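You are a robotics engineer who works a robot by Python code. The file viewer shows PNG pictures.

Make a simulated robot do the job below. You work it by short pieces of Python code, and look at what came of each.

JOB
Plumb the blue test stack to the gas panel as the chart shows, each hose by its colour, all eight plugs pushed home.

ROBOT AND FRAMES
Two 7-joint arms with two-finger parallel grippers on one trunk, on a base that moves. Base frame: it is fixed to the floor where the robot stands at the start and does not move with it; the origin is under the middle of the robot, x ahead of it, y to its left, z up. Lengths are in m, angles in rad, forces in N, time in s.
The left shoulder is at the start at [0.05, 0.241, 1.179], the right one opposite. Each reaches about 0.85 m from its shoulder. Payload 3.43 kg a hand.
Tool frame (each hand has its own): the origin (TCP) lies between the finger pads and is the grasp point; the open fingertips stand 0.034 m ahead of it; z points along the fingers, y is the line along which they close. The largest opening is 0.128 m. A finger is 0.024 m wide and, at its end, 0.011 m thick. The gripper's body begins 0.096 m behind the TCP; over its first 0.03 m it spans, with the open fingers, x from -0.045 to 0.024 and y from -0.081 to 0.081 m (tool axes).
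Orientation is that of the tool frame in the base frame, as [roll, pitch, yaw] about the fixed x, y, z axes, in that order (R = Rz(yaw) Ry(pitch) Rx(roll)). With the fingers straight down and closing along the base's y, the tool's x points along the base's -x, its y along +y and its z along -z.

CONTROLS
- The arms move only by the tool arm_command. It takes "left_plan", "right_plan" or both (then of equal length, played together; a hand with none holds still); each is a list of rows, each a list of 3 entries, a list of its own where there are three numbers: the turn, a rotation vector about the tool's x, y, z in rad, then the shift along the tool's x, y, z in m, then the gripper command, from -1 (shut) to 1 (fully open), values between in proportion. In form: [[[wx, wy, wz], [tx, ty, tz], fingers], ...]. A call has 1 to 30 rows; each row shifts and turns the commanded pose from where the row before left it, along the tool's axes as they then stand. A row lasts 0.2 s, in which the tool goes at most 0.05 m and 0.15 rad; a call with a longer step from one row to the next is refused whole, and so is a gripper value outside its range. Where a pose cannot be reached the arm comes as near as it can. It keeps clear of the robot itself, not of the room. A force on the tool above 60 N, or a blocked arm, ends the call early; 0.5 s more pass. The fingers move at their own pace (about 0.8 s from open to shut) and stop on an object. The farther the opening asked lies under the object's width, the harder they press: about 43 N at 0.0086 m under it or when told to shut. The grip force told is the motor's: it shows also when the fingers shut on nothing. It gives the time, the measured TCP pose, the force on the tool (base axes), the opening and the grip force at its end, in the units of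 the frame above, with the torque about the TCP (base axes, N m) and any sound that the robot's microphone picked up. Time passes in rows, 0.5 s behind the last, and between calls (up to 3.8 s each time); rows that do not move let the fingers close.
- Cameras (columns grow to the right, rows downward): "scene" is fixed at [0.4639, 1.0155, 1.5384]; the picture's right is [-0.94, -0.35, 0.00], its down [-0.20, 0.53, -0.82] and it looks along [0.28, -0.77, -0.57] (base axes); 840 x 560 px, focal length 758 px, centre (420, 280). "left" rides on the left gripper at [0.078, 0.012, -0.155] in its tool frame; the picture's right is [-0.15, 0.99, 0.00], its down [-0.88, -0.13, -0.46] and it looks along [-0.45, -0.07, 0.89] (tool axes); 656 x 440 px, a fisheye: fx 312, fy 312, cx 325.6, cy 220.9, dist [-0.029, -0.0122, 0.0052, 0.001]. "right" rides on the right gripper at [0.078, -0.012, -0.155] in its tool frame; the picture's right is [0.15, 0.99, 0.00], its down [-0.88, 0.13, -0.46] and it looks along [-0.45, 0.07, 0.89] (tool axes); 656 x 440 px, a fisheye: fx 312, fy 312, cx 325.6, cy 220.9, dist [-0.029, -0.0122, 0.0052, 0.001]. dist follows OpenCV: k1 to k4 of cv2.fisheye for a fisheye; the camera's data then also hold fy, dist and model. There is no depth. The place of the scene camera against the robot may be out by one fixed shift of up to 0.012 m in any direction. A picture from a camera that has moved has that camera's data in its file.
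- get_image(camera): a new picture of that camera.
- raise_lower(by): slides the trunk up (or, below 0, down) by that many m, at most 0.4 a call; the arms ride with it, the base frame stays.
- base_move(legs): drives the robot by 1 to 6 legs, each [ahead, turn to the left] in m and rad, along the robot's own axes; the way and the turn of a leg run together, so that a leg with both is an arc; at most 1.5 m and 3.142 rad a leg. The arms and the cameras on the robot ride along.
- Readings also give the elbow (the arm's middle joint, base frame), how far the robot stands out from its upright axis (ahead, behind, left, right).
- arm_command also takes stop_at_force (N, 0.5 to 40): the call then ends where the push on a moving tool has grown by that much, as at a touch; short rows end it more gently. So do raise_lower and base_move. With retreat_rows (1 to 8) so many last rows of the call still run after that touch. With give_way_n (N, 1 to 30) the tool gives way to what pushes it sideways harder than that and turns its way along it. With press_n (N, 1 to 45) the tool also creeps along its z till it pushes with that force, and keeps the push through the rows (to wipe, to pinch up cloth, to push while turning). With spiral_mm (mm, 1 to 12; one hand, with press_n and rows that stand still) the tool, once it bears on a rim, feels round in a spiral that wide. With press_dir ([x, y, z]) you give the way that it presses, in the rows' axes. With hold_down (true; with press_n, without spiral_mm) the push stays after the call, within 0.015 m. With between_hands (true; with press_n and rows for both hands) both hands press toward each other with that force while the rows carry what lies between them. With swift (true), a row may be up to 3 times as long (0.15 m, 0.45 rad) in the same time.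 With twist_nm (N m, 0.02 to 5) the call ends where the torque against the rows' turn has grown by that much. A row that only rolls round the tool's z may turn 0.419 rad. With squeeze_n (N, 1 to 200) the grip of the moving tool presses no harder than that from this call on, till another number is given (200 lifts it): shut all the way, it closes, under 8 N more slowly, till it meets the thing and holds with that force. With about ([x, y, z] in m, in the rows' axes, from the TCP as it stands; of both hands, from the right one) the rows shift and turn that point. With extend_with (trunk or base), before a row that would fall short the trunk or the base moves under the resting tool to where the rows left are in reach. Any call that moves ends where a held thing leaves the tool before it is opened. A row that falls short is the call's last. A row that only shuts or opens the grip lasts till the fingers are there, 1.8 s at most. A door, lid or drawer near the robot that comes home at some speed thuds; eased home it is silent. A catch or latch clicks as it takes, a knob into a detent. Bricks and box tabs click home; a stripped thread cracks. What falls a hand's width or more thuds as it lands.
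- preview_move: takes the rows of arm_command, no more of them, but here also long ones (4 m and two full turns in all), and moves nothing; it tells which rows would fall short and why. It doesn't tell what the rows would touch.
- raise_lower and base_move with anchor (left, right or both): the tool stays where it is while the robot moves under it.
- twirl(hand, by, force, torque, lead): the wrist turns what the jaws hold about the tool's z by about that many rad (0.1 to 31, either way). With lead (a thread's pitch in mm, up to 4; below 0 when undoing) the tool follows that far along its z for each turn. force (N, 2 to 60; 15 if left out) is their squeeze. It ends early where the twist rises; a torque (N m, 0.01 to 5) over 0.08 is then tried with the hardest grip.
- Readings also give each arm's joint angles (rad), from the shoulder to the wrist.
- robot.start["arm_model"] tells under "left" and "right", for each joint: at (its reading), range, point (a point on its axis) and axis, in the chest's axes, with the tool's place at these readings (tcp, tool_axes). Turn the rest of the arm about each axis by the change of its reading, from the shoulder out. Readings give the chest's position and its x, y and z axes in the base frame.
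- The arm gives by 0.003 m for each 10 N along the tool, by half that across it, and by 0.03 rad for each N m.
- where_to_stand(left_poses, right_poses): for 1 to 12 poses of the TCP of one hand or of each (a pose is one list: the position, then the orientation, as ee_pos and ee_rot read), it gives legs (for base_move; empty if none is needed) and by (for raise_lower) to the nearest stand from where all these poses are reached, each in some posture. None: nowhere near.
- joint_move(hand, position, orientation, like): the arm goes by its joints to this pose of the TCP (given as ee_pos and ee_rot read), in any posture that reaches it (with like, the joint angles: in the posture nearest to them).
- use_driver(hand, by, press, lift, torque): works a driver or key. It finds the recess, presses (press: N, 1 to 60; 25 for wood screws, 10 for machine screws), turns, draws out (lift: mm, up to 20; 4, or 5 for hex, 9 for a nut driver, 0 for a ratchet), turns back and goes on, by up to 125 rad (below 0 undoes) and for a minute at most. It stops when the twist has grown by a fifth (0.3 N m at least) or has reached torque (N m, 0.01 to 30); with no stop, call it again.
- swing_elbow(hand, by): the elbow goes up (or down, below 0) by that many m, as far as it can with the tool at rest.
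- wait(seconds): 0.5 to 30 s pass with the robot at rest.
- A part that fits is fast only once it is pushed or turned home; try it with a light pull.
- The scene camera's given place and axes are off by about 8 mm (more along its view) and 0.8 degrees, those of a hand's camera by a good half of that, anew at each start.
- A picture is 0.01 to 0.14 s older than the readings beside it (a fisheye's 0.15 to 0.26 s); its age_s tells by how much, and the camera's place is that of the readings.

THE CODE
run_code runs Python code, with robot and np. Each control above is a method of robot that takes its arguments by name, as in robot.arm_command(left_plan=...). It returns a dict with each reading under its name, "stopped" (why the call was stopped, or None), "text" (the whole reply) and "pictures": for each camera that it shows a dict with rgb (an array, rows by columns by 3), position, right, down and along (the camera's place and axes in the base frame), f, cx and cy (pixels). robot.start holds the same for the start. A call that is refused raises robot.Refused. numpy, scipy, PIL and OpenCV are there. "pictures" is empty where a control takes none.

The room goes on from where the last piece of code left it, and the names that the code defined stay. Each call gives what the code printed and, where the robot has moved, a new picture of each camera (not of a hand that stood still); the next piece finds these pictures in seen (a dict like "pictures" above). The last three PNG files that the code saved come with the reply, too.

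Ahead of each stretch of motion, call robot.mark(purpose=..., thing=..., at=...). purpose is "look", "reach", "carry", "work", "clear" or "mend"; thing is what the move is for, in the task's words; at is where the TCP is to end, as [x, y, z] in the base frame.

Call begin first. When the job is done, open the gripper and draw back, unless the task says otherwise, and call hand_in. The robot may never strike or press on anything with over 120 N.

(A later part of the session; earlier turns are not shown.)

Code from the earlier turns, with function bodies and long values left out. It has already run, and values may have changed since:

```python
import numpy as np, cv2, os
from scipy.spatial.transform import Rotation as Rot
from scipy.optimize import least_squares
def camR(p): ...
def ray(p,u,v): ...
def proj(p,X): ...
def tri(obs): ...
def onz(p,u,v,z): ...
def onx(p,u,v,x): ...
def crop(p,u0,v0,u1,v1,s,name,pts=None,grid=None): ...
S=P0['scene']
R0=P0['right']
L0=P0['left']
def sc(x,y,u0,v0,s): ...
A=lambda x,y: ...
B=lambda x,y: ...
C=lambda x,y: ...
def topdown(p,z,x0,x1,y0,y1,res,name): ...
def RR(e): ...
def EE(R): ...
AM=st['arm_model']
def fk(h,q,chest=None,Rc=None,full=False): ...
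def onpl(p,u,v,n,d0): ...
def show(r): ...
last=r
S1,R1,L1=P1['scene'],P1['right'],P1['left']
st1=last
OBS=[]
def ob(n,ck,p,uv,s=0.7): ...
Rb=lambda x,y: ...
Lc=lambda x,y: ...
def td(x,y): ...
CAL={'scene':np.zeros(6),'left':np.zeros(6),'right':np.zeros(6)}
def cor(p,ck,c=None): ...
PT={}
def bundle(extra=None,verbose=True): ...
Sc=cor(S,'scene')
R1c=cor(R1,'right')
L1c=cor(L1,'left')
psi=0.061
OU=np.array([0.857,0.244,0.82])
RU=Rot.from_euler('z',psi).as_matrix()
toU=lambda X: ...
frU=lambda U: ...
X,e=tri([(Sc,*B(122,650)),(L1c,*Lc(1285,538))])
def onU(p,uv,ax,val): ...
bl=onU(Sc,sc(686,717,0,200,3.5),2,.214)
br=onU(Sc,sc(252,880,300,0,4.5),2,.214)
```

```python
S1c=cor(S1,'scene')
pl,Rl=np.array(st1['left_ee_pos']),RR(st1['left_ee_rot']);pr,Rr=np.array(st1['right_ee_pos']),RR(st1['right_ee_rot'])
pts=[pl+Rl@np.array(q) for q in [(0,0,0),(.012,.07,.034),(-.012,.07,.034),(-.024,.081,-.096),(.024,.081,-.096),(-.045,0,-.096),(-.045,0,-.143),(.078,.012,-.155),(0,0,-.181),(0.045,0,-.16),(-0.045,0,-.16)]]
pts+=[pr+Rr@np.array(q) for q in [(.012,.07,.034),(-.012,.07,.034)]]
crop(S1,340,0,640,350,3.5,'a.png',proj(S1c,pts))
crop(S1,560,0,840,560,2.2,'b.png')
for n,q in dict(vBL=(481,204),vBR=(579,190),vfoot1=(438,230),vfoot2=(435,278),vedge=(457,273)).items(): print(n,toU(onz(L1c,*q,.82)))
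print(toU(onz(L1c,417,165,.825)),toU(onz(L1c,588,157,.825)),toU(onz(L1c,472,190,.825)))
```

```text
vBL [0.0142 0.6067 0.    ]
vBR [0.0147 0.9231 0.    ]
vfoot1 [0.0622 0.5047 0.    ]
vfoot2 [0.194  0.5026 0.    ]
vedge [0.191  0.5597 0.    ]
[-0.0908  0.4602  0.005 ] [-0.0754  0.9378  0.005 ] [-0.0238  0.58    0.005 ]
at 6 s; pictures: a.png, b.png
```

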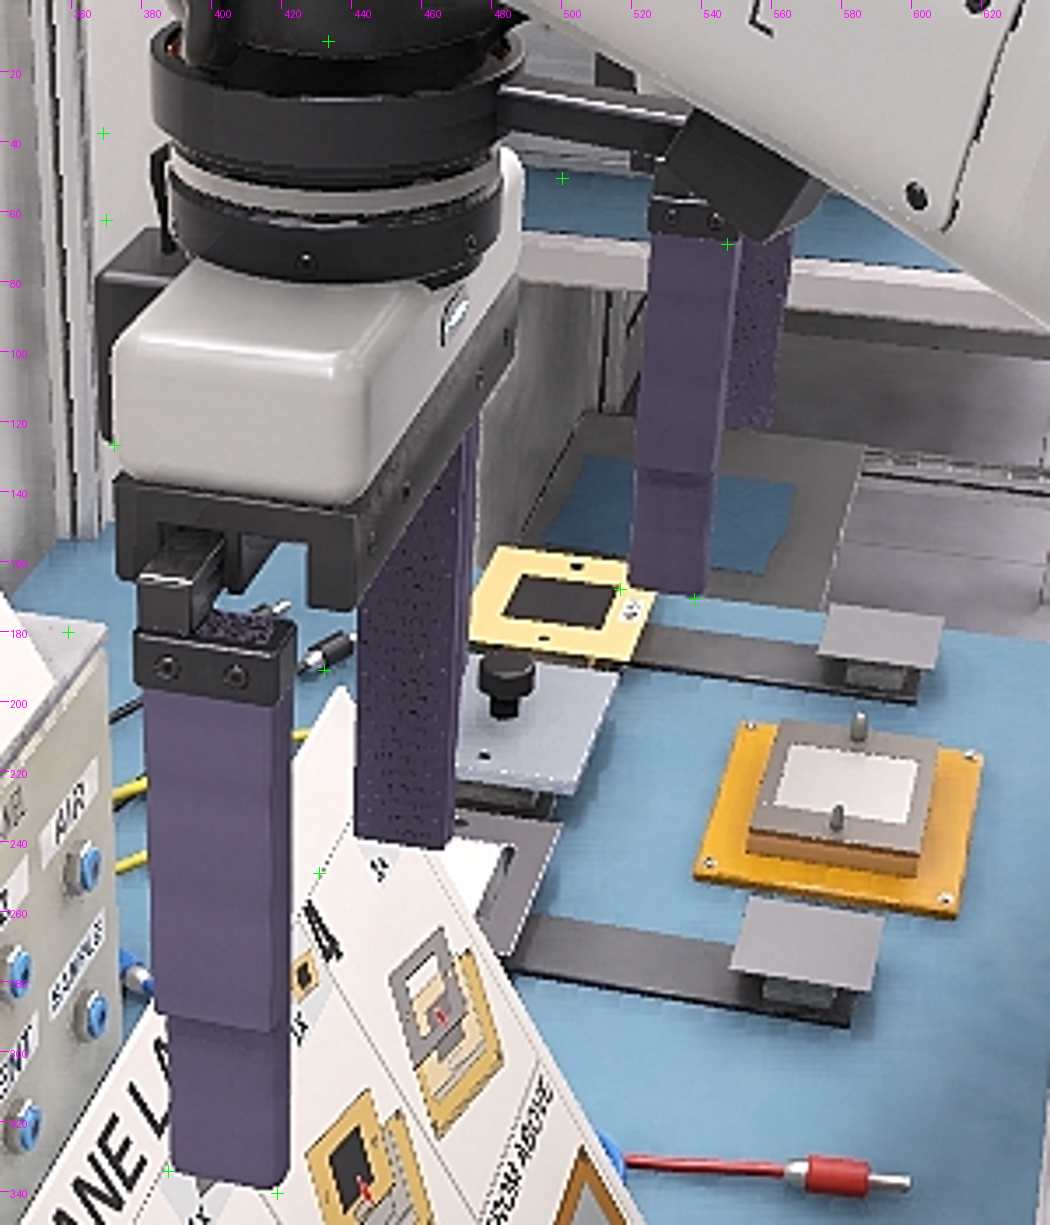

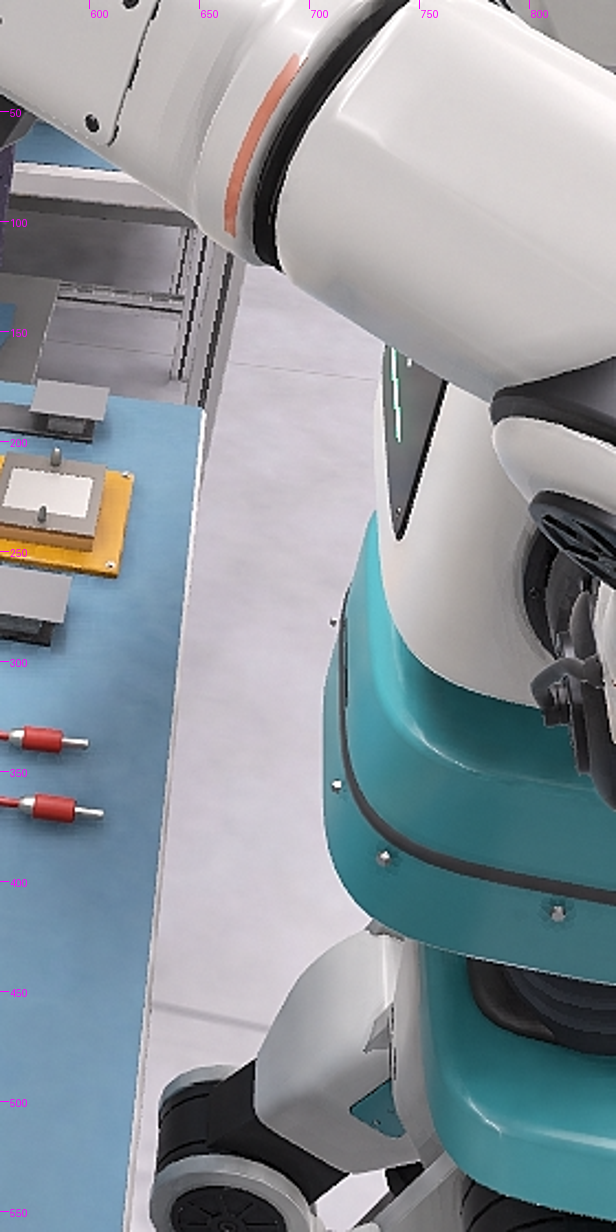

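```python
def boxpts(lo,hi,step=0.008):
    ax=[np.linspace(l,h,max(2,int(np.ceil((h-l)/step))+1)) for l,h in zip(lo,hi)]
    G=np.stack(np.meshgrid(*ax,indexing='ij'),-1).reshape(-1,3)
    m=np.any((G<=np.array(lo)+1e-9)|(G>=np.array(hi)-1e-9),1);return G[m]
def cylpts(r,z0,z1,n=20,step=0.012):
    a=np.linspace(0,2*np.pi,n,endpoint=False);return np.array([[r*np.cos(t),r*np.sin(t),z] for z in np.linspace(z0,z1,int(abs(z1-z0)/step)+2) for t in a])
def handpts(h,w):
    f=[]
    for s in(1,-1):
        for z in np.linspace(.034,-.096,18):
            hw=np.interp(z,[-.096,-.04,.034],[.015,.015,.012]);th=np.interp(z,[-.096,-.03,0,.005,.034],[.02,.02,.016,.012,.011])
            for x in(-hw,0,hw):
                for y in(0,th): f.append([x,s*(w/2+y),z])
    cy=.012 if h=='left' else -.012
    cam=boxpts([-.015,-.015,-.028],[.015,.015,.002])@Rot.from_euler('y',-0.47).as_matrix().T+[.078,cy,-.155]
    body=np.vstack([boxpts([-.024,-.078,-.138],[.024,.078,-.096],.01),boxpts([-.045,-.025,-.145],[-.024,.025,-.096]),cylpts(.036,-.138,-.2),cylpts(.045,-.2,-.275),cam,boxpts([.03,cy-.006,-.182],[.08,cy+.006,-.166])])
    return np.array(f),body
def sdbox(P,lo,hi):
    lo=np.array(lo);hi=np.array(hi);q=np.abs(P-(lo+hi)/2)-(hi-lo)/2
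    return np.linalg.norm(np.maximum(q,0),axis=1)+np.minimum(q.max(1),0)
def sdcard(P,u0,w0,v0,v1,L,lean=np.radians(30)):
    e=np.array([np.sin(lean),np.cos(lean)]);n=np.array([np.cos(lean),-np.sin(lean)]);d=P[:,[0,2]]-[u0,w0]
    return sdbox(np.stack([d@n,P[:,1],d@e],1),[0,v0,0],[.004,v1,L])
def sdrib(P,v):
    T=np.array([[-.269,0],[-.088,0],[-.149,.212]]);d=np.full(len(P),-9.)
    for i in range(3):
        a,b=T[i],T[(i+1)%3];t=(b-a)/np.linalg.norm(b-a);d=np.maximum(d,(P[:,[0,2]]-a)@np.array([t[1],-t[0]]))
    dv=np.abs(P[:,1]-v)-.003
    return np.hypot(np.maximum(d,0),np.maximum(dv,0))+np.minimum(np.maximum(d,dv),0)
def sdcylu(P,v,w,r,u0,u1):
    a=np.hypot(P[:,1]-v,P[:,2]-w)-r;b=np.abs(P[:,0]-(u0+u1)/2)-(u1-u0)/2
    return np.hypot(np.maximum(a,0),np.maximum(b,0))+np.minimum(np.maximum(a,b),0)
PORT=dict(AIR=(-.080,.13),N2=(0,.13),H2=(.080,.13),SAMPLE=(-.080,.055),VENT=(0,.055),DRAIN=(.08,.055),AIRIN=(.2445,.129),H2IN=(.3405,.129),H2OUT=(.2445,.054),AIROUT=(.3405,.054))
def env(P,plugs=(),skip=None,table=True):
    D={'unit':sdbox(P,[.012,-.142,0],[.26,.417,.214]),'pchart':sdcard(P,.012,.214,-.084,.348,.305),'card':sdcard(P,-.271,0.0,-.021,.402,.306,np.radians(29.7)),
       'ribs':np.minimum(sdrib(P,.316),sdrib(P,.065)),'vcard':sdcard(P,.012,0,.5,.93,.305),'left':sdbox(P,[-.37,.45,0],[-.02,.95,.06]),
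       'rack':np.minimum(sdbox(P,[-.32,-.67,0],[-.05,-.21,.035]),sdbox(P,[-.13,-.45,0],[-.08,-.40,.072])),'wall':.26-P[:,0]}
    if table: D['table']=sdbox(P,[-.40,-.67,-.05],[.26,1.2,0])
    D['ports']=np.min([sdcylu(P,*PORT[n],.012,0,.012) for n in PORT if n!=skip],0)
    if len(plugs): D['plugs']=np.min([np.minimum(sdcylu(P,*PORT[n],.0095,-.03,0),sdcylu(P,*PORT[n],.005,-.045,0)) for n in plugs],0)
    return D
def toolU(phi,th,side):
    n=np.array([0,np.sin(phi),np.cos(phi)]);u=np.array([1.,0,0]);z=np.sin(th)*u-np.cos(th)*n
    x=(np.cos(th)*u+np.sin(th)*n)*(-1 if side=='A' else 1);return np.stack([x,np.cross(z,x),z],1)
def clear_ins(port,phi,th,side,h,plugs=(),d=.025,ug=-.016,back=.024):
    R=toolU(phi,th,side);best=(9,'')
    for du,w in((0,.026),(-back,.018)):
        f,b=handpts_c(h,w);p=np.array([ug+du,*PORT[port]])-R[:,2]*d
        for k,v in env(b@R.T+p,plugs).items():
            if v.min()<best[0]: best=(v.min(),k)
        for k,v in env(f@R.T+p,plugs,skip=port).items():
            m=v.min()+(0.01 if k=='unit' else 0)
            if m<best[0]: best=(m,'f'+k)
    return best
import functools
handpts_c=functools.lru_cache(None)(handpts)
for port in ['AIR','VENT','H2','DRAIN','AIRIN','H2OUT','H2IN','AIROUT']:
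    h='left' if port in('AIRIN','H2OUT','H2IN','AIROUT') else 'right'
    for side in 'AB':
        out=[]
        for phi in range(-90,91,15):
            b=max([(clear_ins(port,np.radians(phi),np.radians(t),side,h),t) for t in range(0,46,3)])
            out.append('%4d/%2d'%(b[0][0]*1000,b[1]))
        print('%-7s'%port,side,' '.join(out))
print('          '+' '.join('%7d'%p for p in range(-90,91,15)))
```

```text
AIR     A   17/24   25/ 3   25/ 3   24/12   24/12   24/ 9   23/ 9   18/ 9    5/12   -1/15   -1/24   -2/45   -1/12
AIR     B   17/24   25/ 3   25/ 3   25/ 6   24/ 9   24/ 9   22/12    7/ 9    0/ 9   -1/ 3   -1/21   -2/45   -2/24
VENT    A  -22/24    8/12   23/24   23/24   18/21    8/12   -1/33   -1/15   -1/ 9   -1/21   -1/ 9    8/12  -22/24
VENT    B  -22/24    9/ 9   23/27   22/27   13/24    1/18   -1/18   -1/18   -2/21   -1/21   -1/24    0/21  -22/24
H2      A   23/21   17/18   10/15    4/12    0/12   13/12   23/ 9   18/ 9    5/12   -1/15   -1/33   -1/ 9   -1/36
H2      B   23/27    7/24    2/18    0/12    4/ 9    7/ 9    9/ 6    7/ 9    0/ 9   -1/ 3   -1/33   -1/42   -1/36
DRAIN   A  -22/24    8/15   14/18    6/12   -1/ 9   -1/18   -1/33   -1/15   -1/ 9   -1/24   -1/ 9   -1/ 9  -22/24
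DRAIN   B  -22/24    5/24   16/27    8/24   -1/24   -1/18   -1/18   -1/18   -1/24   -1/21   -1/36   -2/36  -22/24
AIRIN   A   -1/24   -1/18   -1/24   -1/18    4/12   17/ 9   22/ 9   12/12    0/15   -1/12   -1/ 9    2/ 9    9/12
AIRIN   B   -1/24   -2/33   -1/24   -1/15    0/ 9    7/ 9    9/ 9    7/ 9    4/ 9    5/ 9    5/12    6/21   20/21
H2OUT   A  -23/24   -2/42   -1/ 9   -1/12   -1/36   -1/12   -1/42   -1/ 9   -1/ 9   -1/18    0/15    7/12  -27/45
H2OUT   B  -23/24   -2/27   -2/33   -1/21   -1/24   -1/18    0/18   -1/18   -1/12   -2/21   -1/21    4/18  -27/45
H2IN    A    0/ 9   -1/36   -1/30   -1/18    4/12   17/ 9   22/ 9   14/ 6   14/ 9   16/12   23/12   24/ 3   -8/24
H2IN    B   -1/27   -1/36   -1/30   -1/15    0/ 9    7/ 9    9/ 9   15/ 6   15/ 6   24/ 9   24/ 9   24/ 3   -8/24
AIROUT  A  -23/24    0/15   -1/15   -1/21   -1/18   -1/12   -1/42   -1/24    9/12   15/15  -13/ 0  -28/45  -27/ 9
AIROUT  B  -23/24   -1/21   -1/39   -1/21   -1/24   -1/18    0/18    7/ 6    9/15   17/15  -13/ 0  -28/45  -27/45
              -90     -75     -60     -45     -30     -15       0      15      30      45      60      75      90
at 6 s; pictures: none, as the robot has not moved
```

```python
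def table(port,h,plugs,phis,ths,side='A',d=.028):
    print(port,plugs,'tilt:',ths)
    for phi in phis:
        print('%4d'%phi,' '.join('%3d %-7s'%(c*1000,k) for c,k in [clear_ins(port,np.radians(phi),np.radians(t),side,h,plugs,d=d,back=.022) for t in ths]))
table('H2OUT','left',(),range(60,80,3),[6,9,12,15,18,21])
table('DRAIN','right',('VENT',),range(-69,-40,3),[9,12,15,18,21,24])
table('VENT','right',(),range(-65,-20,10),[9,12,15,18,21,24,27])
table('AIROUT','left',('H2OUT',),range(30,55,5),[9,12,15,18,21,24])
crop(L0,495,135,585,260,8,'a.png');crop(L1,400,25,510,170,7,'b.png');crop(R1,280,40,355,100,14,'c.png')
```

```text
H2OUT () tilt: [6, 9, 12, 15, 18, 21]
  60  -3 unit     -2 ports    -1 ports     0 card     -1 card     -1 card   
  63  -3 unit     -2 ports     0 ports     0 card     -1 card     -1 card   
  66  -3 unit      0 ports     1 ports     4 card     -1 card     -1 card   
  69  -3 unit      2 unit      5 ports     7 ports     2 card      0 card   
  72  -3 unit      2 unit      9 unit     12 card      5 card      0 card   
  75  -3 unit      2 unit      8 left      7 left      6 left      3 card   
  78  -3 unit     -3 left     -3 left     -4 left     -4 left     -5 left   
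DRAIN ('VENT',) tilt: [9, 12, 15, 18, 21, 24]
 -69  -4 fplugs   -4 fplugs   -4 fplugs   -4 fplugs   -2 fplugs    0 fplugs 
 -66  -8 fplugs   -8 fplugs   -8 fplugs   -6 fplugs   -3 fplugs   -2 fplugs 
 -63  -6 fplugs   -6 fplugs   -6 fplugs   -6 fplugs   -2 fplugs   -1 fplugs 
 -60  -2 fplugs   -1 fplugs   -2 fplugs   -2 fplugs   -2 fplugs    0 fplugs 
 -57  -2 ports     1 fplugs    1 fplugs    1 fplugs    1 fplugs    1 fplugs 
 -54  -2 ports     4 fplugs    4 fplugs    4 fplugs    4 fplugs    0 card   
 -51   2 unit      7 fplugs    8 fplugs    6 card      1 card     -1 card   
 -48   2 unit      8 ports     8 card      2 card      0 card     -1 card   
 -45   2 unit      8 card      3 card      0 card      0 card     -1 card   
 -42   2 unit      2 card      0 card     -1 card      0 card     -1 card   
VENT () tilt: [9, 12, 15, 18, 21, 24, 27]
 -65   2 unit      9 unit     16 unit     19 fports   22 fports   24 funit    24 funit  
 -55   2 unit      9 unit     11 ports    16 ports    21 ports    24 fports   24 funit  
 -45   2 unit      8 ports    10 ports    15 ports    21 ports    23 fports   23 card   
 -35   2 unit      9 unit     13 ports    17 ports    18 card     13 card      9 card   
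 -25   2 unit      9 unit     15 fports   18 fports   17 card     13 card      9 card   
AIROUT ('H2OUT',) tilt: [9, 12, 15, 18, 21, 24]
  30   2 unit      9 unit      8 card      7 card      3 card      0 card   
  35   2 unit      9 unit     15 fports   15 card     12 card      9 card   
  40   2 unit      9 unit     15 fports   18 fports   20 card     15 card   
  45   2 unit      9 unit     16 unit     16 left     14 left     12 left   
  50   7 unit      9 left      7 left      5 left      3 left      0 left
at 6 s; pictures: a.png, b.png, c.png
```

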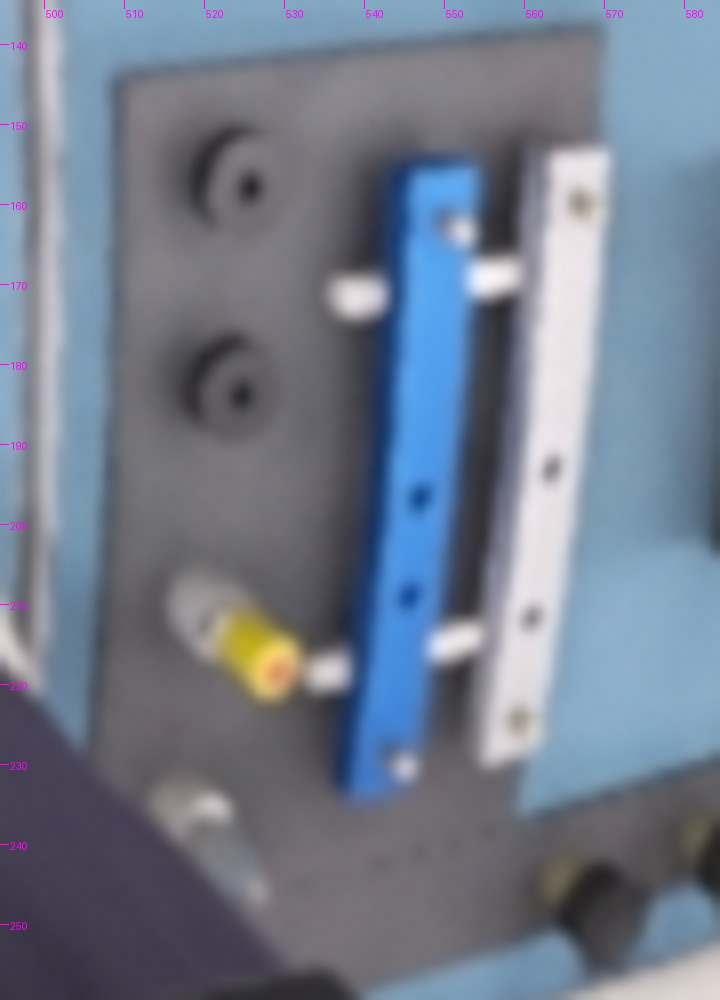

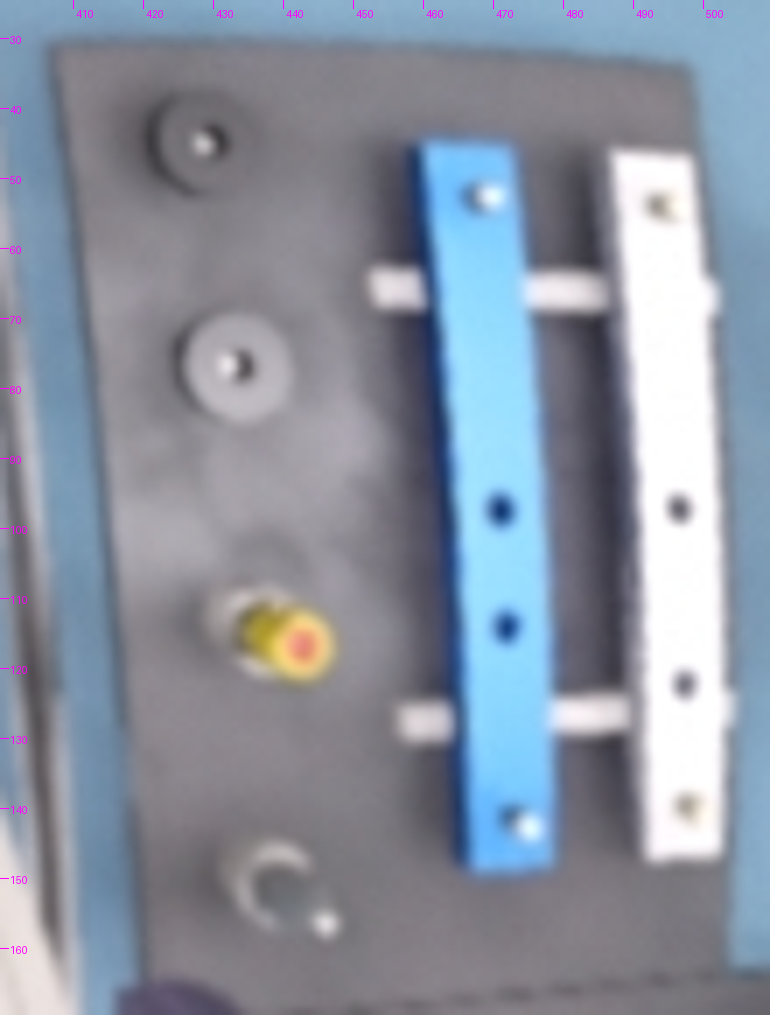

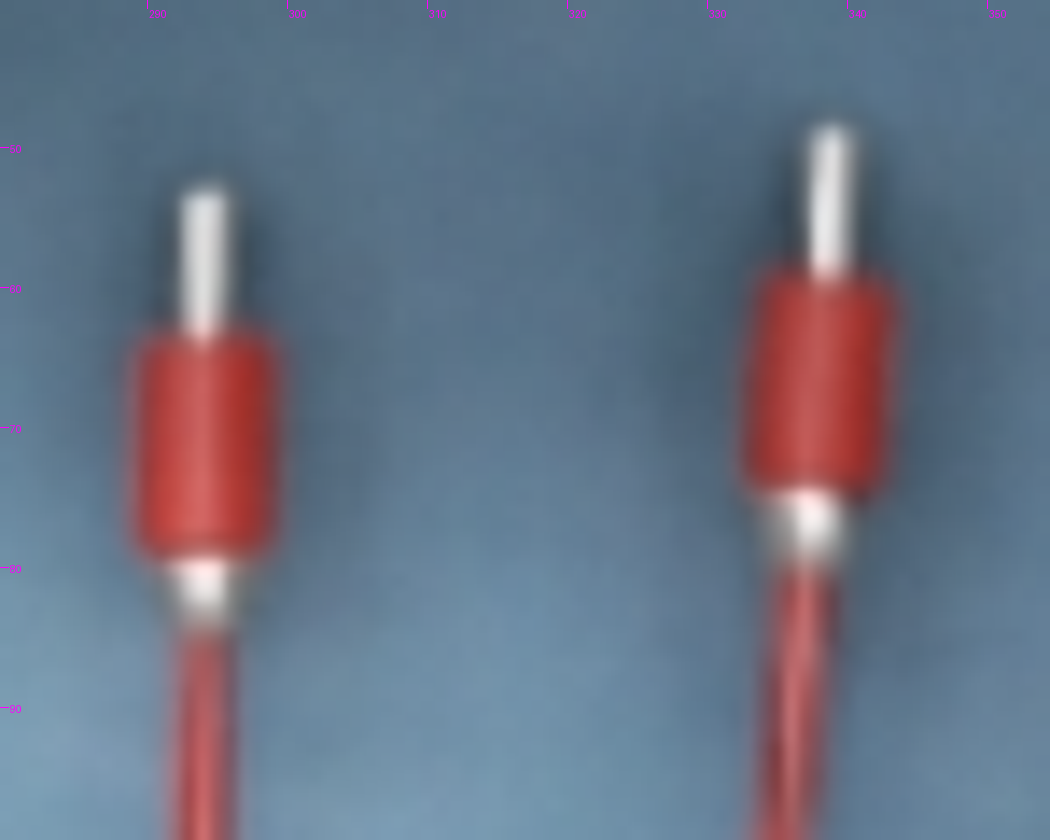

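```python
L0c=cor(L0,'left');R0c=cor(R0,'right')
a=lambda x,y:sc(x,y,495,135,8);b=lambda x,y:sc(x,y,400,25,7);c=lambda x,y:sc(x,y,280,40,14)
for n,q0,q1 in [('yellow top',(279,670),(303,645)),('pin top',(256,890),(326,923)),('blue pin',(404,766),(528,826)),('white',(519,720),(690,808)),('cup',(250,394),(236,366))]:
    X,e=tri([(L0c,*a(*q0)),(L1c,*b(*q1))]);print(n,X,toU(X),e)
X,e=tri([(L0c,*a(600,905)),(L1c,*sc(858,190,380,150,6))]);print('knob',toU(X),e)
pp=[onz(R1c,*c(*q),.829) for q in [(205,186),(205,330),(203,560),(203,630),(134,450),(278,450),(180,260),(229,260),(174,750),(235,750)]]
print([round(float(np.linalg.norm(pp[i]-pp[j])),4) for i,j in((0,1),(1,2),(2,3),(4,5),(6,7),(8,9))])
red=[(561,782),(540,660),(520,550),(500,460),(465,434),(425,455),(414,490),(440,640),(463,810)]
pts=np.array([onz(R1c,*td(*q),.824) for q in red]);print('red tube length',np.linalg.norm(np.diff(pts,axis=0),axis=1).sum())
blue=[(610,335),(520,530),(470,630),(475,665),(510,686),(545,668),(610,520),(684,368)]
pts=np.array([onz(R1c,*td(*q),.824) for q in blue]);print('blue tube length',np.linalg.norm(np.diff(pts,axis=0),axis=1).sum())
crop(R1,90,190,270,320,7,'a.png');crop(S,365,160,460,300,8,'b.png');crop(L1,55,225,175,320,10,'c.png')
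```

```text
yellow top [0.6391 0.7371 0.8604] [-0.1874  0.5055  0.0404] [0.0007 0.0007]
pin top [0.7125 0.7444 0.8605] [-0.1137  0.5083  0.0405] [0.0006 0.0006]
blue pin [0.6921 0.8129 0.8413] [-0.1299  0.5779  0.0213] [0.0007 0.0007]
white [0.6891 0.8716 0.8325] [-0.1293  0.6367  0.0125] [0.0003 0.0003]
cup [0.568  0.7318 0.833 ] [-0.2587  0.5045  0.013 ] [0.002 0.002]
knob [-0.0235  0.7228 -0.0092] [0. 0.]
[0.0174, 0.0276, 0.0084, 0.0165, 0.0056, 0.007]
red tube length 0.5409102409532367
blue tube length 0.5389603232056208
at 6 s; pictures: a.png, b.png, c.png
```

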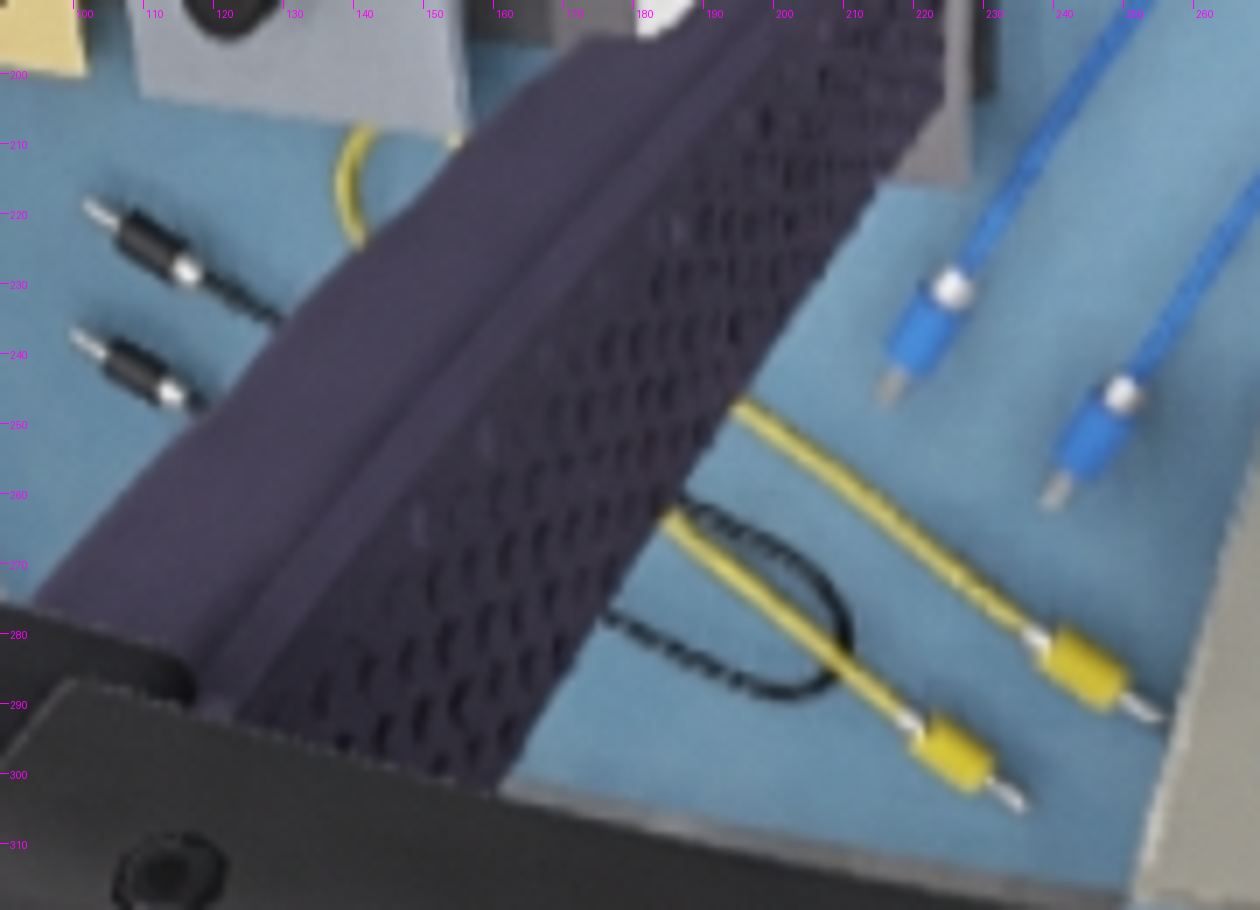

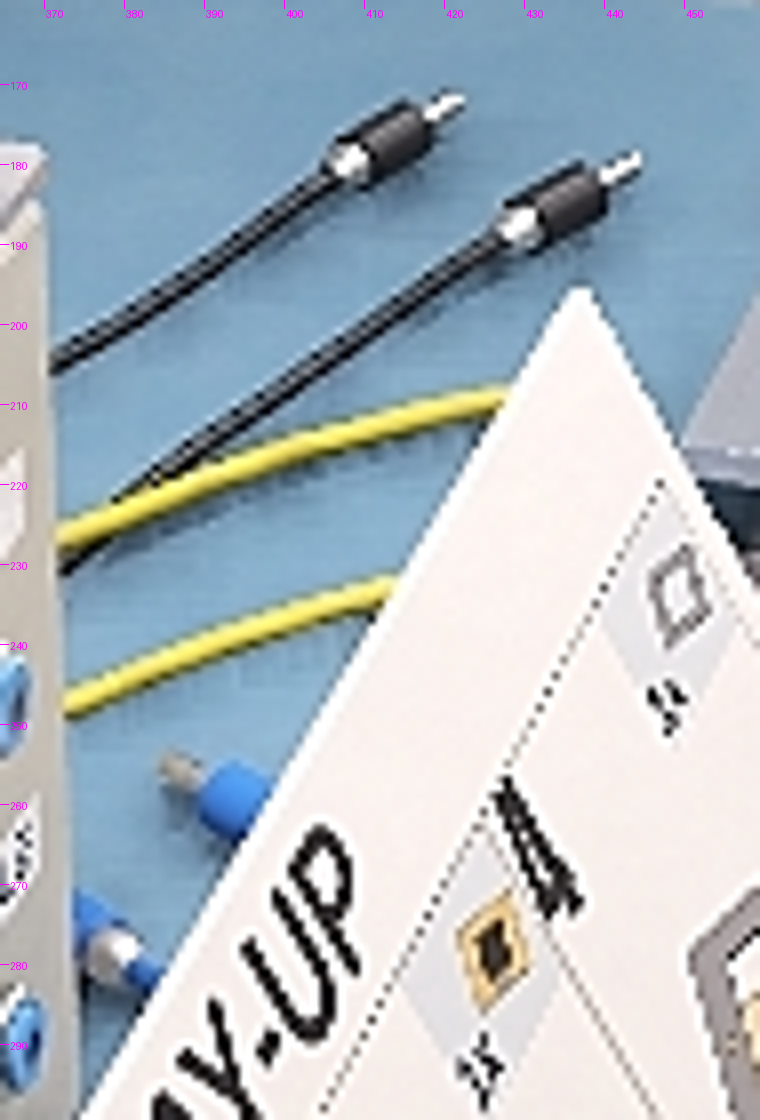

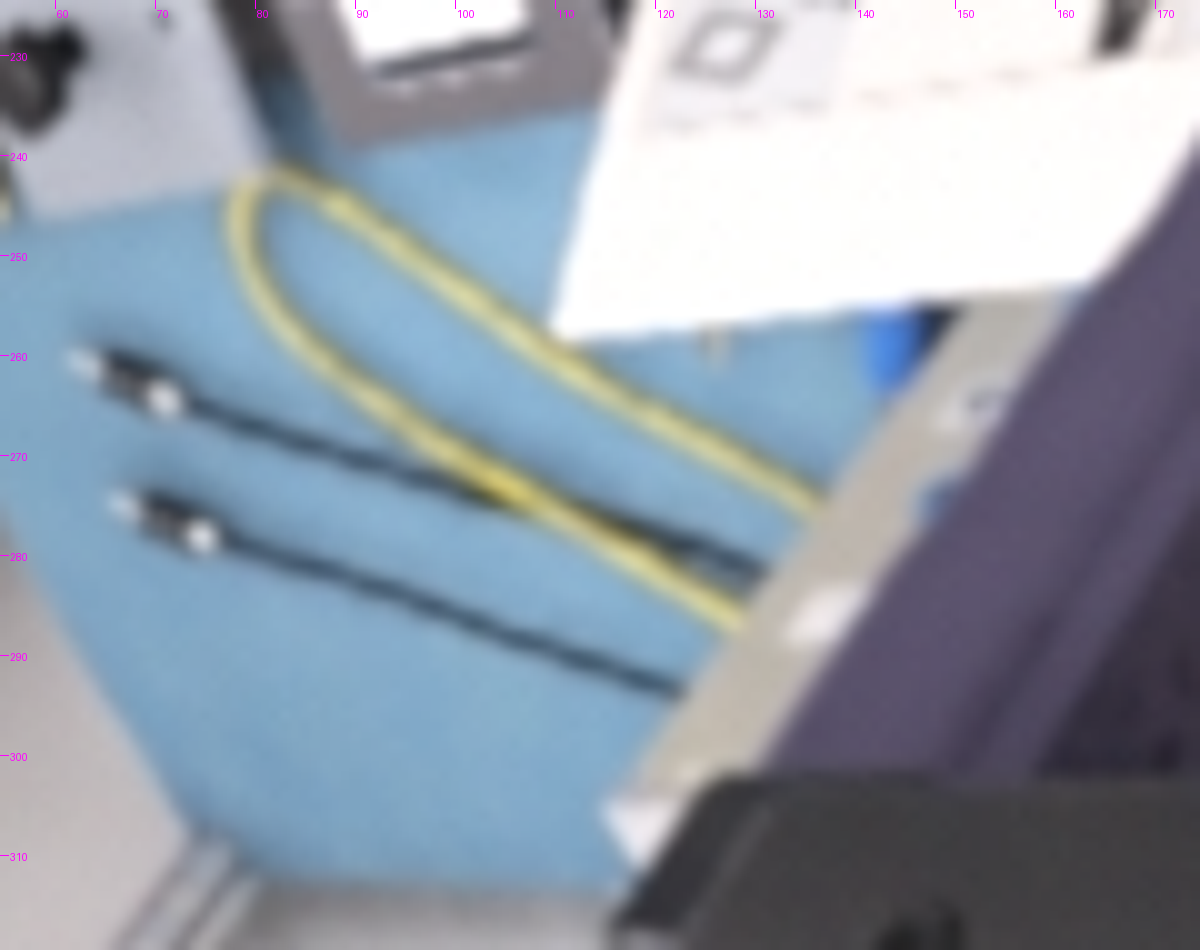

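```python
chest=np.array(st1['chest position']);Rc=np.array(st1['chest axes']).T
for n,q,y in [('chest',(707,345),.08),('chest corner',(722,415),.13),('pelvis',(751,455),.08),('pelvis corner',(757,515),.12),('thigh',(677,495),-.08),('thigh top',(728,422),-.08),('knee',(628,541),-.10)]:
    X=onpl(S1c,*q,Rc[:,1],Rc[:,1]@chest+y);print(n,Rc.T@(X-chest)+[0,0,chest[2]])
print('edge',[onz(R1c,*td(*q),.82) for q in((0,950),(700,918),(1315,882))])
def env(P,plugs=(),skip=None,table=True):
    D={'unit':sdbox(P,[.012,-.142,0],[.26,.417,.214]),'pchart':sdcard(P,.012,.214,-.084,.348,.305),'card':sdcard(P,-.271,0.0,-.021,.402,.306,np.radians(29.7)),
       'ribs':np.minimum(sdrib(P,.316),sdrib(P,.065)),'vcard':sdcard(P,.0,0,.5,.93,.305),'left':np.minimum(sdbox(P,[-.21,.485,0],[-.09,.525,.043]),sdbox(P,[-.37,.455,0],[-.02,.95,.025])),
       'rack':np.minimum(np.minimum(sdbox(P,[-.16,-.67,0],[-.05,-.205,.035]),sdbox(P,[-.32,-.67,0],[-.16,-.22,.04])),sdbox(P,[-.12,-.44,0],[-.085,-.40,.072])),'wall':.26-P[:,0]}
    if table: D['table']=np.minimum(sdbox(P,[-.40,-.67,-.05],[.26,1.2,0]),sdbox(P,[-.27,-.02,0],[-.079,.402,.003]))
    D['ports']=np.min([sdcylu(P,*PORT[n],.012,0,.012) for n in PORT if n!=skip],0)
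    if len(plugs): D['plugs']=np.min([np.minimum(sdcylu(P,*PORT[n],.0085,-.03,0),sdcylu(P,*PORT[n],.005,-.045,0)) for n in plugs],0)
    return D
RNG={h:np.array(AM[h]['range']) for h in('left','right')}
def ik(h,p,R,q0,chest,Rc,elb=None,iters=60):
    q=np.array(q0,float)
    for it in range(iters):
        pp,RRr,pts,ax=fk(h,q,chest,Rc,True)
        e=np.r_[p-pp,0.3*Rot.from_matrix(R@RRr.T).as_rotvec()]
        J=np.vstack([np.cross(ax,pp-pts).T,0.3*ax.T])
        Ji=J.T@np.linalg.inv(J@J.T+1e-4*np.eye(6));dq=Ji@e
        if elb is not None and it<iters-12:
            Je=np.cross(ax,pts[3]-pts).T;Je[:,3:]=0;N=np.eye(7)-np.linalg.pinv(J)@J;g=Je@N
            dq+=N@(g.T@np.linalg.solve(g@g.T+3e-3*np.eye(3),(elb-pts[3])))*.5
        elif np.linalg.norm(e)<2e-5: break
        q=np.clip(q+dq*min(1,.3/max(np.abs(dq).max(),1e-9)),RNG[h][:,0]+.02,RNG[h][:,1]-.02)
    pp,RRr,pts,ax=fk(h,q,chest,Rc,True)
    return q,np.linalg.norm(np.r_[p-pp,0.3*Rot.from_matrix(R@RRr.T).as_rotvec()]),pts
def plugR(a,n,th):
    # a: way the tip points, n: way from plug to hand (made square to a), th: lean of the fingers toward the tip
    a=np.array(a,float);a/=np.linalg.norm(a);n=np.array(n,float);n=n-a*(n@a);n/=np.linalg.norm(n)
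    z=np.sin(th)*a-np.cos(th)*n;x=-(np.cos(th)*a+np.sin(th)*n);return np.stack([x,np.cross(z,x),z],1)
UP=np.array([0,0,1.]);rad=np.radians
a_=lambda x,y:sc(x,y,90,190,7)
PL={}
for n,qb,qt,qf in [('Y2',(1084,672),(1160,716),(1024,630)),('Y1',(953,755),(1027,805),(897,712)),('K2',(148,243),(84,203),(200,278)),('K1',(136,371),(72,334),(184,400)),('B1',(1091,441),(1049,503),(1130,382)),('B2',(923,334),(887,400),(962,275))]:
    c0,t,f=[onz(R1c,*a_(*q),.828) for q in(qb,qt,qf)];d=(t-f)/np.linalg.norm(t-f);PL[n]=(c0,d);print(n,c0,d)
for bx,hd in((.254,.05),(.315,.05),(.315,.2)):
    ch=np.array([bx,.2,1.178]);Rb_=Rot.from_euler('z',hd).as_matrix();sh=ch+Rb_@[.05,-.241,0]
    for n,th,off in [('Y2',20,0),('Y1',20,0),('Y1',30,-.04),('Y2',30,-.04),('K2',15,0),('K1',15,0),('K2',0,-.04),('B1',10,0),('B2',10,0)]:
        c0,d=PL[n];R=plugR(d,UP,rad(th));p=c0+d*off-R[:,2]*.029;W=p-R[:,2]*.236
        f,b=handpts_c('right',.04);D=env(toU(np.vstack([f,b])@R.T+p),table=False);k=min(D,key=lambda k:D[k].min())
        print(bx,hd,n,th,off,'reach %.3f'%np.linalg.norm(W-sh),k,'%.3f'%D[k].min())
```

```text
chest [0.1456 0.08   0.9976]
chest corner [0.1191 0.13   0.945 ]
pelvis [0.0639 0.08   0.8472]
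pelvis corner [0.0457 0.12   0.7914]
thigh [ 0.1023 -0.08    0.5742]
thigh top [ 0.0643 -0.08    0.7474]
knee [ 0.1543 -0.1     0.4104]
edge [array([0.4537, 0.4959, 0.82  ]), array([0.4747, 0.0059, 0.82  ]), array([ 0.4988, -0.4292,  0.82  ])]
Y2 [0.9907 0.062  0.828 ] [0.4758 0.8795 0.    ]
Y1 [1.0377 0.0195 0.828 ] [0.5517 0.834  0.    ]
K2 [ 0.9067 -0.2744  0.828 ] [-0.3385 -0.941   0.    ]
K1 [ 0.9602 -0.2907  0.828 ] [-0.281  -0.9597  0.    ]
B1 [0.9039 0.06   0.828 ] [ 0.9098 -0.415   0.    ]
B2 [0.8787 0.0085 0.828 ] [ 0.9067 -0.4218  0.    ]
0.254 0.05 Y2 20 0 reach 0.640 unit 0.020
0.254 0.05 Y1 20 0 reach 0.679 wall 0.043
0.254 0.05 Y1 30 -0.04 reach 0.644 wall 0.080
0.254 0.05 Y2 30 -0.04 reach 0.607 unit 0.054
0.254 0.05 K2 15 0 reach 0.644 rack 0.034
0.254 0.05 K1 15 0 reach 0.696 rack 0.085
0.254 0.05 K2 0 -0.04 reach 0.642 rack 0.045
0.254 0.05 B1 10 0 reach 0.566 unit -0.037
0.254 0.05 B2 10 0 reach 0.533 unit 0.007
0.315 0.05 Y2 20 0 reach 0.580 unit 0.020
0.315 0.05 Y1 20 0 reach 0.619 wall 0.043
0.315 0.05 Y1 30 -0.04 reach 0.585 wall 0.080
0.315 0.05 Y2 30 -0.04 reach 0.548 unit 0.054
0.315 0.05 K2 15 0 reach 0.587 rack 0.034
0.315 0.05 K1 15 0 reach 0.638 rack 0.085
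0.315 0.05 K2 0 -0.04 reach 0.585 rack 0.045
0.315 0.05 B1 10 0 reach 0.507 unit -0.037
0.315 0.05 B2 10 0 reach 0.473 unit 0.007
0.315 0.2 Y2 20 0 reach 0.545 unit 0.020
0.315 0.2 Y1 20 0 reach 0.585 wall 0.043
0.315 0.2 Y1 30 -0.04 reach 0.553 wall 0.080
0.315 0.2 Y2 30 -0.04 reach 0.515 unit 0.054
0.315 0.2 K2 15 0 reach 0.558 rack 0.034
0.315 0.2 K1 15 0 reach 0.609 rack 0.085
0.315 0.2 K2 0 -0.04 reach 0.557 rack 0.045
0.315 0.2 B1 10 0 reach 0.471 unit -0.037
0.315 0.2 B2 10 0 reach 0.438 unit 0.007
at 6 s; pictures: none, as the robot has not moved
```

```python
print(robot.preview_move(right_plan=[[[0,0,1.0],[-0.6,0,0],1]])['text'])
print(robot.preview_move(right_plan=[[[0,0,0],[-0.6,0,0],1],[[0,0,1.0],[0,0,0],1]])['text'])
print(robot.preview_move(right_plan=[[[0,0,1.0],[0,0,0],1],[[0,0,0],[-0.6,0,0],1]])['text'])
GRIP={'left':1.,'right':1.}
gw=lambda w: float(np.clip(2*w/.128-1,-1,1))
def pose(h,r=None):
    r=last if r is None else r
    return np.array(r[h+'_ee_pos'],float),RR(r[h+'_ee_rot'])
def smooth_keys(keys,n=200,blend=0.35):
    # keys: list of (p,R,g); polyline in position and turn, corners rounded
    ps=np.array([k[0] for k in keys]);qs=[Rot.from_matrix(k[1]) for k in keys];gs=np.array([k[2] for k in keys],float)
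    L=np.array([max(np.linalg.norm(ps[i+1]-ps[i]),(qs[i].inv()*qs[i+1]).magnitude()/3,1e-4) for i in range(len(keys)-1)]);S_=np.r_[0,np.cumsum(L)]
    def lin(s):
        i=min(np.searchsorted(S_,s,'right')-1,len(L)-1);t=(s-S_[i])/L[i]
        return ps[i]+t*(ps[i+1]-ps[i]),qs[i]*Rot.from_rotvec(t*(qs[i].inv()*qs[i+1]).as_rotvec()),gs[i]+t*(gs[i+1]-gs[i])
    def mix(a,b,t): return a[0]+t*(b[0]-a[0]),a[1]*Rot.from_rotvec(t*(a[1].inv()*b[1]).as_rotvec()),a[2]+t*(b[2]-a[2])
    def at(f):
        s=f*S_[-1]
        for i in range(1,len(keys)-1):
            b=blend*min(L[i-1],L[i])
            if abs(s-S_[i])<b:
                t=(s-S_[i]+b)/(2*b);c=(ps[i],qs[i],gs[i]);r=mix(mix(lin(S_[i]-b),c,t),mix(c,lin(S_[i]+b),t),t);return r[0],r[1].as_matrix(),r[2]
        r=lin(s);return r[0],r[1].as_matrix(),r[2]
    return at,S_[-1]
def ease(n,a=2.0,b=2.5):
    i=np.arange(n)+.5;v=np.minimum(1,np.minimum((i+.3)/a,(n-i+.1)/b));return np.cumsum(v)/v.sum()
def sample(keysd,step=.04,n=None,blend=.35):
    ats={h:smooth_keys(k,blend=blend) for h,k in keysd.items()};L=max(v[1] for v in ats.values())
    if n is None:
        n=2
        while np.diff(np.r_[0,ease(n)]).max()*L>step: n+=1
    return {h:[ats[h][0](0)]+[ats[h][0](min(f,1.)) for f in ease(n)] for h in ats}
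def torows(ps):
    return [[Rot.from_matrix(a[1].T@b[1]).as_rotvec().tolist(),(a[1].T@(b[0]-a[0])).tolist(),float(np.clip(b[2],-1,1))] for a,b in zip(ps[:-1],ps[1:])]
def plan(step=.04,n=None,blend=.35,**keys):
    return sample({h:[(*pose(h),GRIP[h])]+list(k) for h,k in keys.items()},step,n,blend)
def segs(a,b,r,k=8): return np.array([a+(b-a)*t for t in np.linspace(0,1,k)]),r
def check(paths,plugs=(),skip=None,w=None,table=True,verbose=True,st=None):
    st=last if st is None else st
    ch=np.array(st['chest position']);Rc=np.array(st['chest axes']).T
    for h,ps in paths.items():
        q=np.array(st[h+'_joint angles']);out=[]
        for i,(p,R,g) in enumerate(ps):
            ww=round(max((g+1)*.064,w or 0),3);f,b=handpts_c(h,ww)
            D=env(toU(b@R.T+p),plugs);k=min(D,key=lambda k:D[k].min());Df=env(toU(f@R.T+p),plugs,skip,table);kf=min(Df,key=lambda k:Df[k].min())
            q,e,pts=ik(h,p,R,q,ch,Rc);Da=env(toU(np.vstack([segs(pts[3],pts[5],0)[0],segs(pts[1],pts[3],0)[0]])));ka=min(Da,key=lambda k:Da[k].min())
            out.append((i,D[k].min(),k,Df[kf].min(),kf,Da[ka].min()-.055,ka,e,q.copy(),pts[3]))
            if verbose: print(h[0],i,toU(p).round(3),'body %.3f %s fing %.3f %s arm %.3f %s e %.3f'%out[-1][1:8],q.round(2))
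        print(h,'min body %.3f fing %.3f arm %.3f ikerr %.4f'%(min(o[1] for o in out),min(o[3] for o in out),min(o[5] for o in out),max(o[7] for o in out)),'end q',q.round(2),'elbow',pts[3])
def preview(paths):
    rows={h+'_plan':torows(p) for h,p in paths.items()};n=len(next(iter(rows.values())))
    if n>30:
        k=int(np.ceil(n/30));rows={h+'_plan':torows(p[::-k][::-1] if (len(p)-1)%k==0 else [p[0]]+p[::-k][::-1]) for h,p in paths.items()}
    print(n,'rows:',robot.preview_move(**rows)['text'])
def brief(r,hs=('left','right')):
    print('stopped:',r['stopped'],'t',r.get('time_s'))
    for h in hs:
        p,R=pose(h,r);print(h,p,'U',toU(p),'F',r[h+'_contact_force'],'M',r[h+'_moment'],'w',r[h+'_gripper_width'],'g',r[h+'_grasp_force'],'q',r[h+'_joint angles'],'el',r[h+'_elbow'])
    known=('time_s','left_','right_','trunk','robot x','stands','chest')
    for l in r['text'].split('\n'):
        if not l.startswith(known): print('  >',l)
def go(paths,**kw):
    global last
    rows={h+'_plan':torows(p) for h,p in paths.items()};n=len(next(iter(rows.values())))
    for i in range(0,n,30):
        r=robot.arm_command(**{k:v[i:i+30] for k,v in rows.items()},**kw);last=r
        for k,v in rows.items(): GRIP[k[:-5]]=v[min(i+29,n-1)][2]
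        if r['stopped']: break
    brief(r,paths.keys())
    for h,ps in paths.items():
        p,R=pose(h);print(h,'err',(p-ps[-1][0]).round(4),Rot.from_matrix(R@ps[-1][1].T).as_rotvec().round(3))
    return r
```

```text
right hand would fall short: row 1 (row 1: the arm is stretched; short by 0.396 m and 0.646 rad; no clear posture reaches the last pose from here; it does with the base 0.45 m ahead and 0.0 to the left; with extend_with the robot looks for a place from which the rows are in reach)
right hand would fall short: row 1, 2 (row 1: the arm is stretched; short by 0.396 m and 0.0 rad; no clear posture reaches the last pose from here; it does with the base 0.45 m ahead and 0.0 to the left; with extend_with the robot looks for a place from which the rows are in reach)
right hand would fall short: row 2 (row 2: the arm is stretched; short by 0.192 m and 0.0 rad; no clear posture reaches the last pose from here; it does with the base 0.3 m ahead and 0.0 to the left; with extend_with the robot looks for a place from which the rows are in reach)
at 6 s; pictures: scene
```

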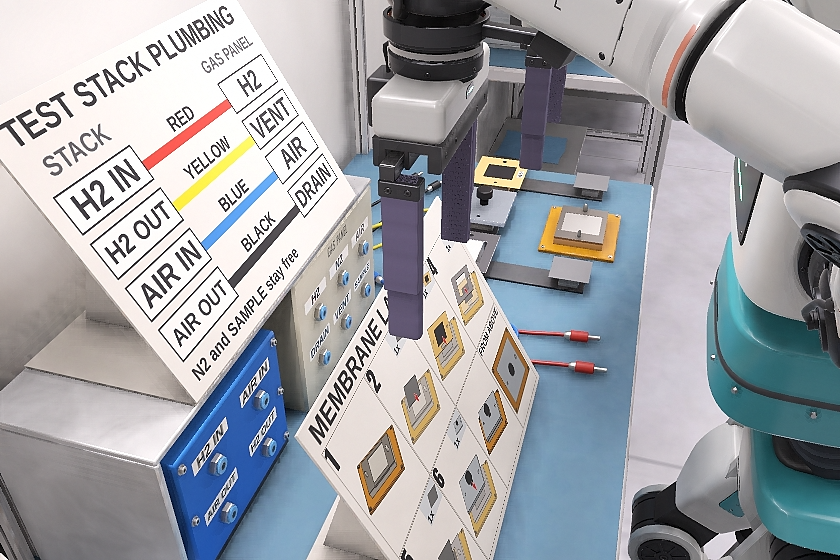

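```python
robot.mark(purpose='reach',thing='yellow hose',at=[0.725,0.177,1.188])
last=robot.base_move(legs=[[0.098,0]]);brief(last);print(last['robot x, y, heading'],last['chest position'])
```

```text
stopped: stopped in leg 1: the robot was blocked (trunk on something outside, left, 0.82 m up); the commanded pose is now the measured one t 8.8
left [0.7251 0.5378 1.2177] U [-0.1137  0.3013  0.3977] F [0.3, -0.1, -1.0] M [-0.01, 0.0, 0.0] w 0.1281 g 0.0 q [-0.356, 2.337, 0.766, 1.614, 2.306, -1.761, 0.548] el [0.4628, 0.6643, 1.386]
right [0.7151 0.1761 1.1865] U [-0.1458 -0.0591  0.3665] F [0.6, -0.2, 0.1] M [0.02, 0.01, 0.0] w 0.1281 g 0.1 q [2.218, 0.344, -1.566, 1.627, 2.199, -1.747, 1.342] el [0.6453, -0.1103, 1.3602]
  > the trunk leant on something, up to 68 N
  > stops so far: 1
  > stopped in leg 1: the robot was blocked (trunk on something outside, left, 0.82 m up); the commanded pose is now the measured one
[0.3425, 0.2032, 0.05] [0.3421, 0.2041, 1.178]
at 9 s; pictures: scene, right, left
```

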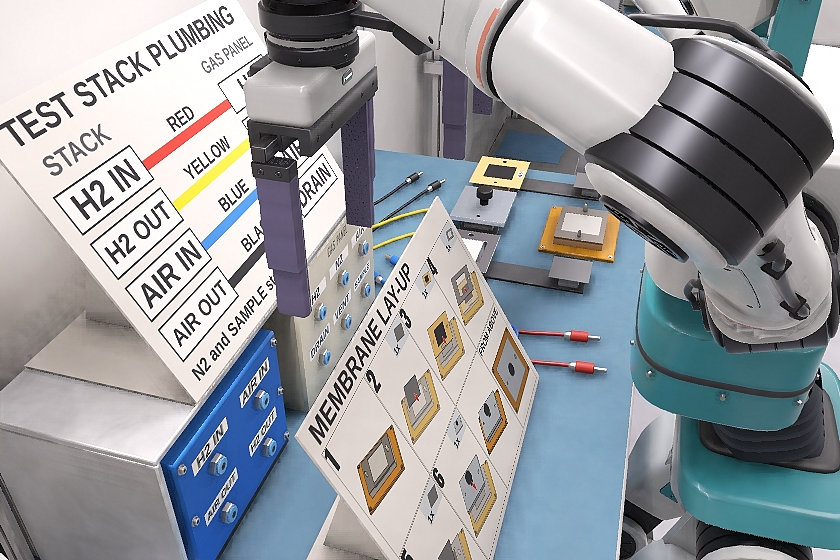

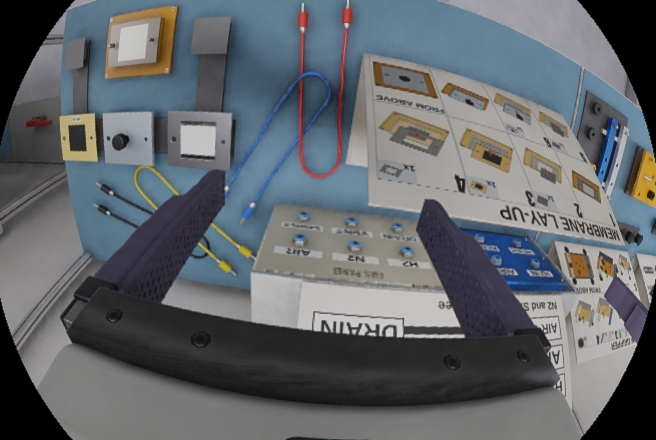

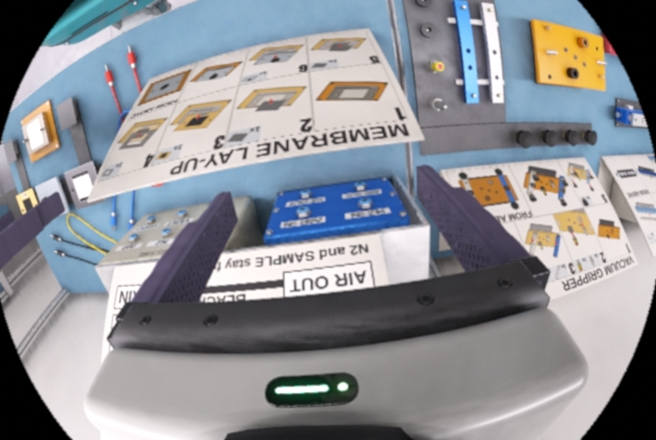

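```python
P2=dict(seen);st2=last
robot.mark(purpose='mend',thing='gap between trunk and bench edge',at=[0.703,0.175,1.187])
last=robot.base_move(legs=[[-0.012,0]]);brief(last);print(last['robot x, y, heading'],last['chest position'])
crop(P2['right'],85,150,285,300,7,'a.png');crop(P2['right'],250,190,570,300,4.5,'b.png');crop(P2['left'],250,165,440,260,7.5,'c.png')
```

```text
stopped: None t 9.8
left [0.7119 0.5369 1.2192] U [-0.127   0.3012  0.3992] F [0.6, -0.6, 0.4] M [0.03, -0.02, -0.02] w 0.1281 g 0.0 q [-0.356, 2.337, 0.766, 1.614, 2.306, -1.761, 0.548] el [0.4507, 0.6656, 1.3852]
right [0.7021 0.1749 1.188 ] U [-0.1588 -0.0595  0.368 ] F [-0.4, -0.5, -0.1] M [0.04, 0.0, -0.01] w 0.1281 g 0.0 q [2.218, 0.344, -1.566, 1.627, 2.199, -1.747, 1.342] el [0.6337, -0.1122, 1.3578]
  > stops so far: 1
[0.3309, 0.1985, 0.044] [0.3296, 0.2015, 1.1787]
at 10 s; pictures: scene, right, left, a.png, b.png, c.png
```

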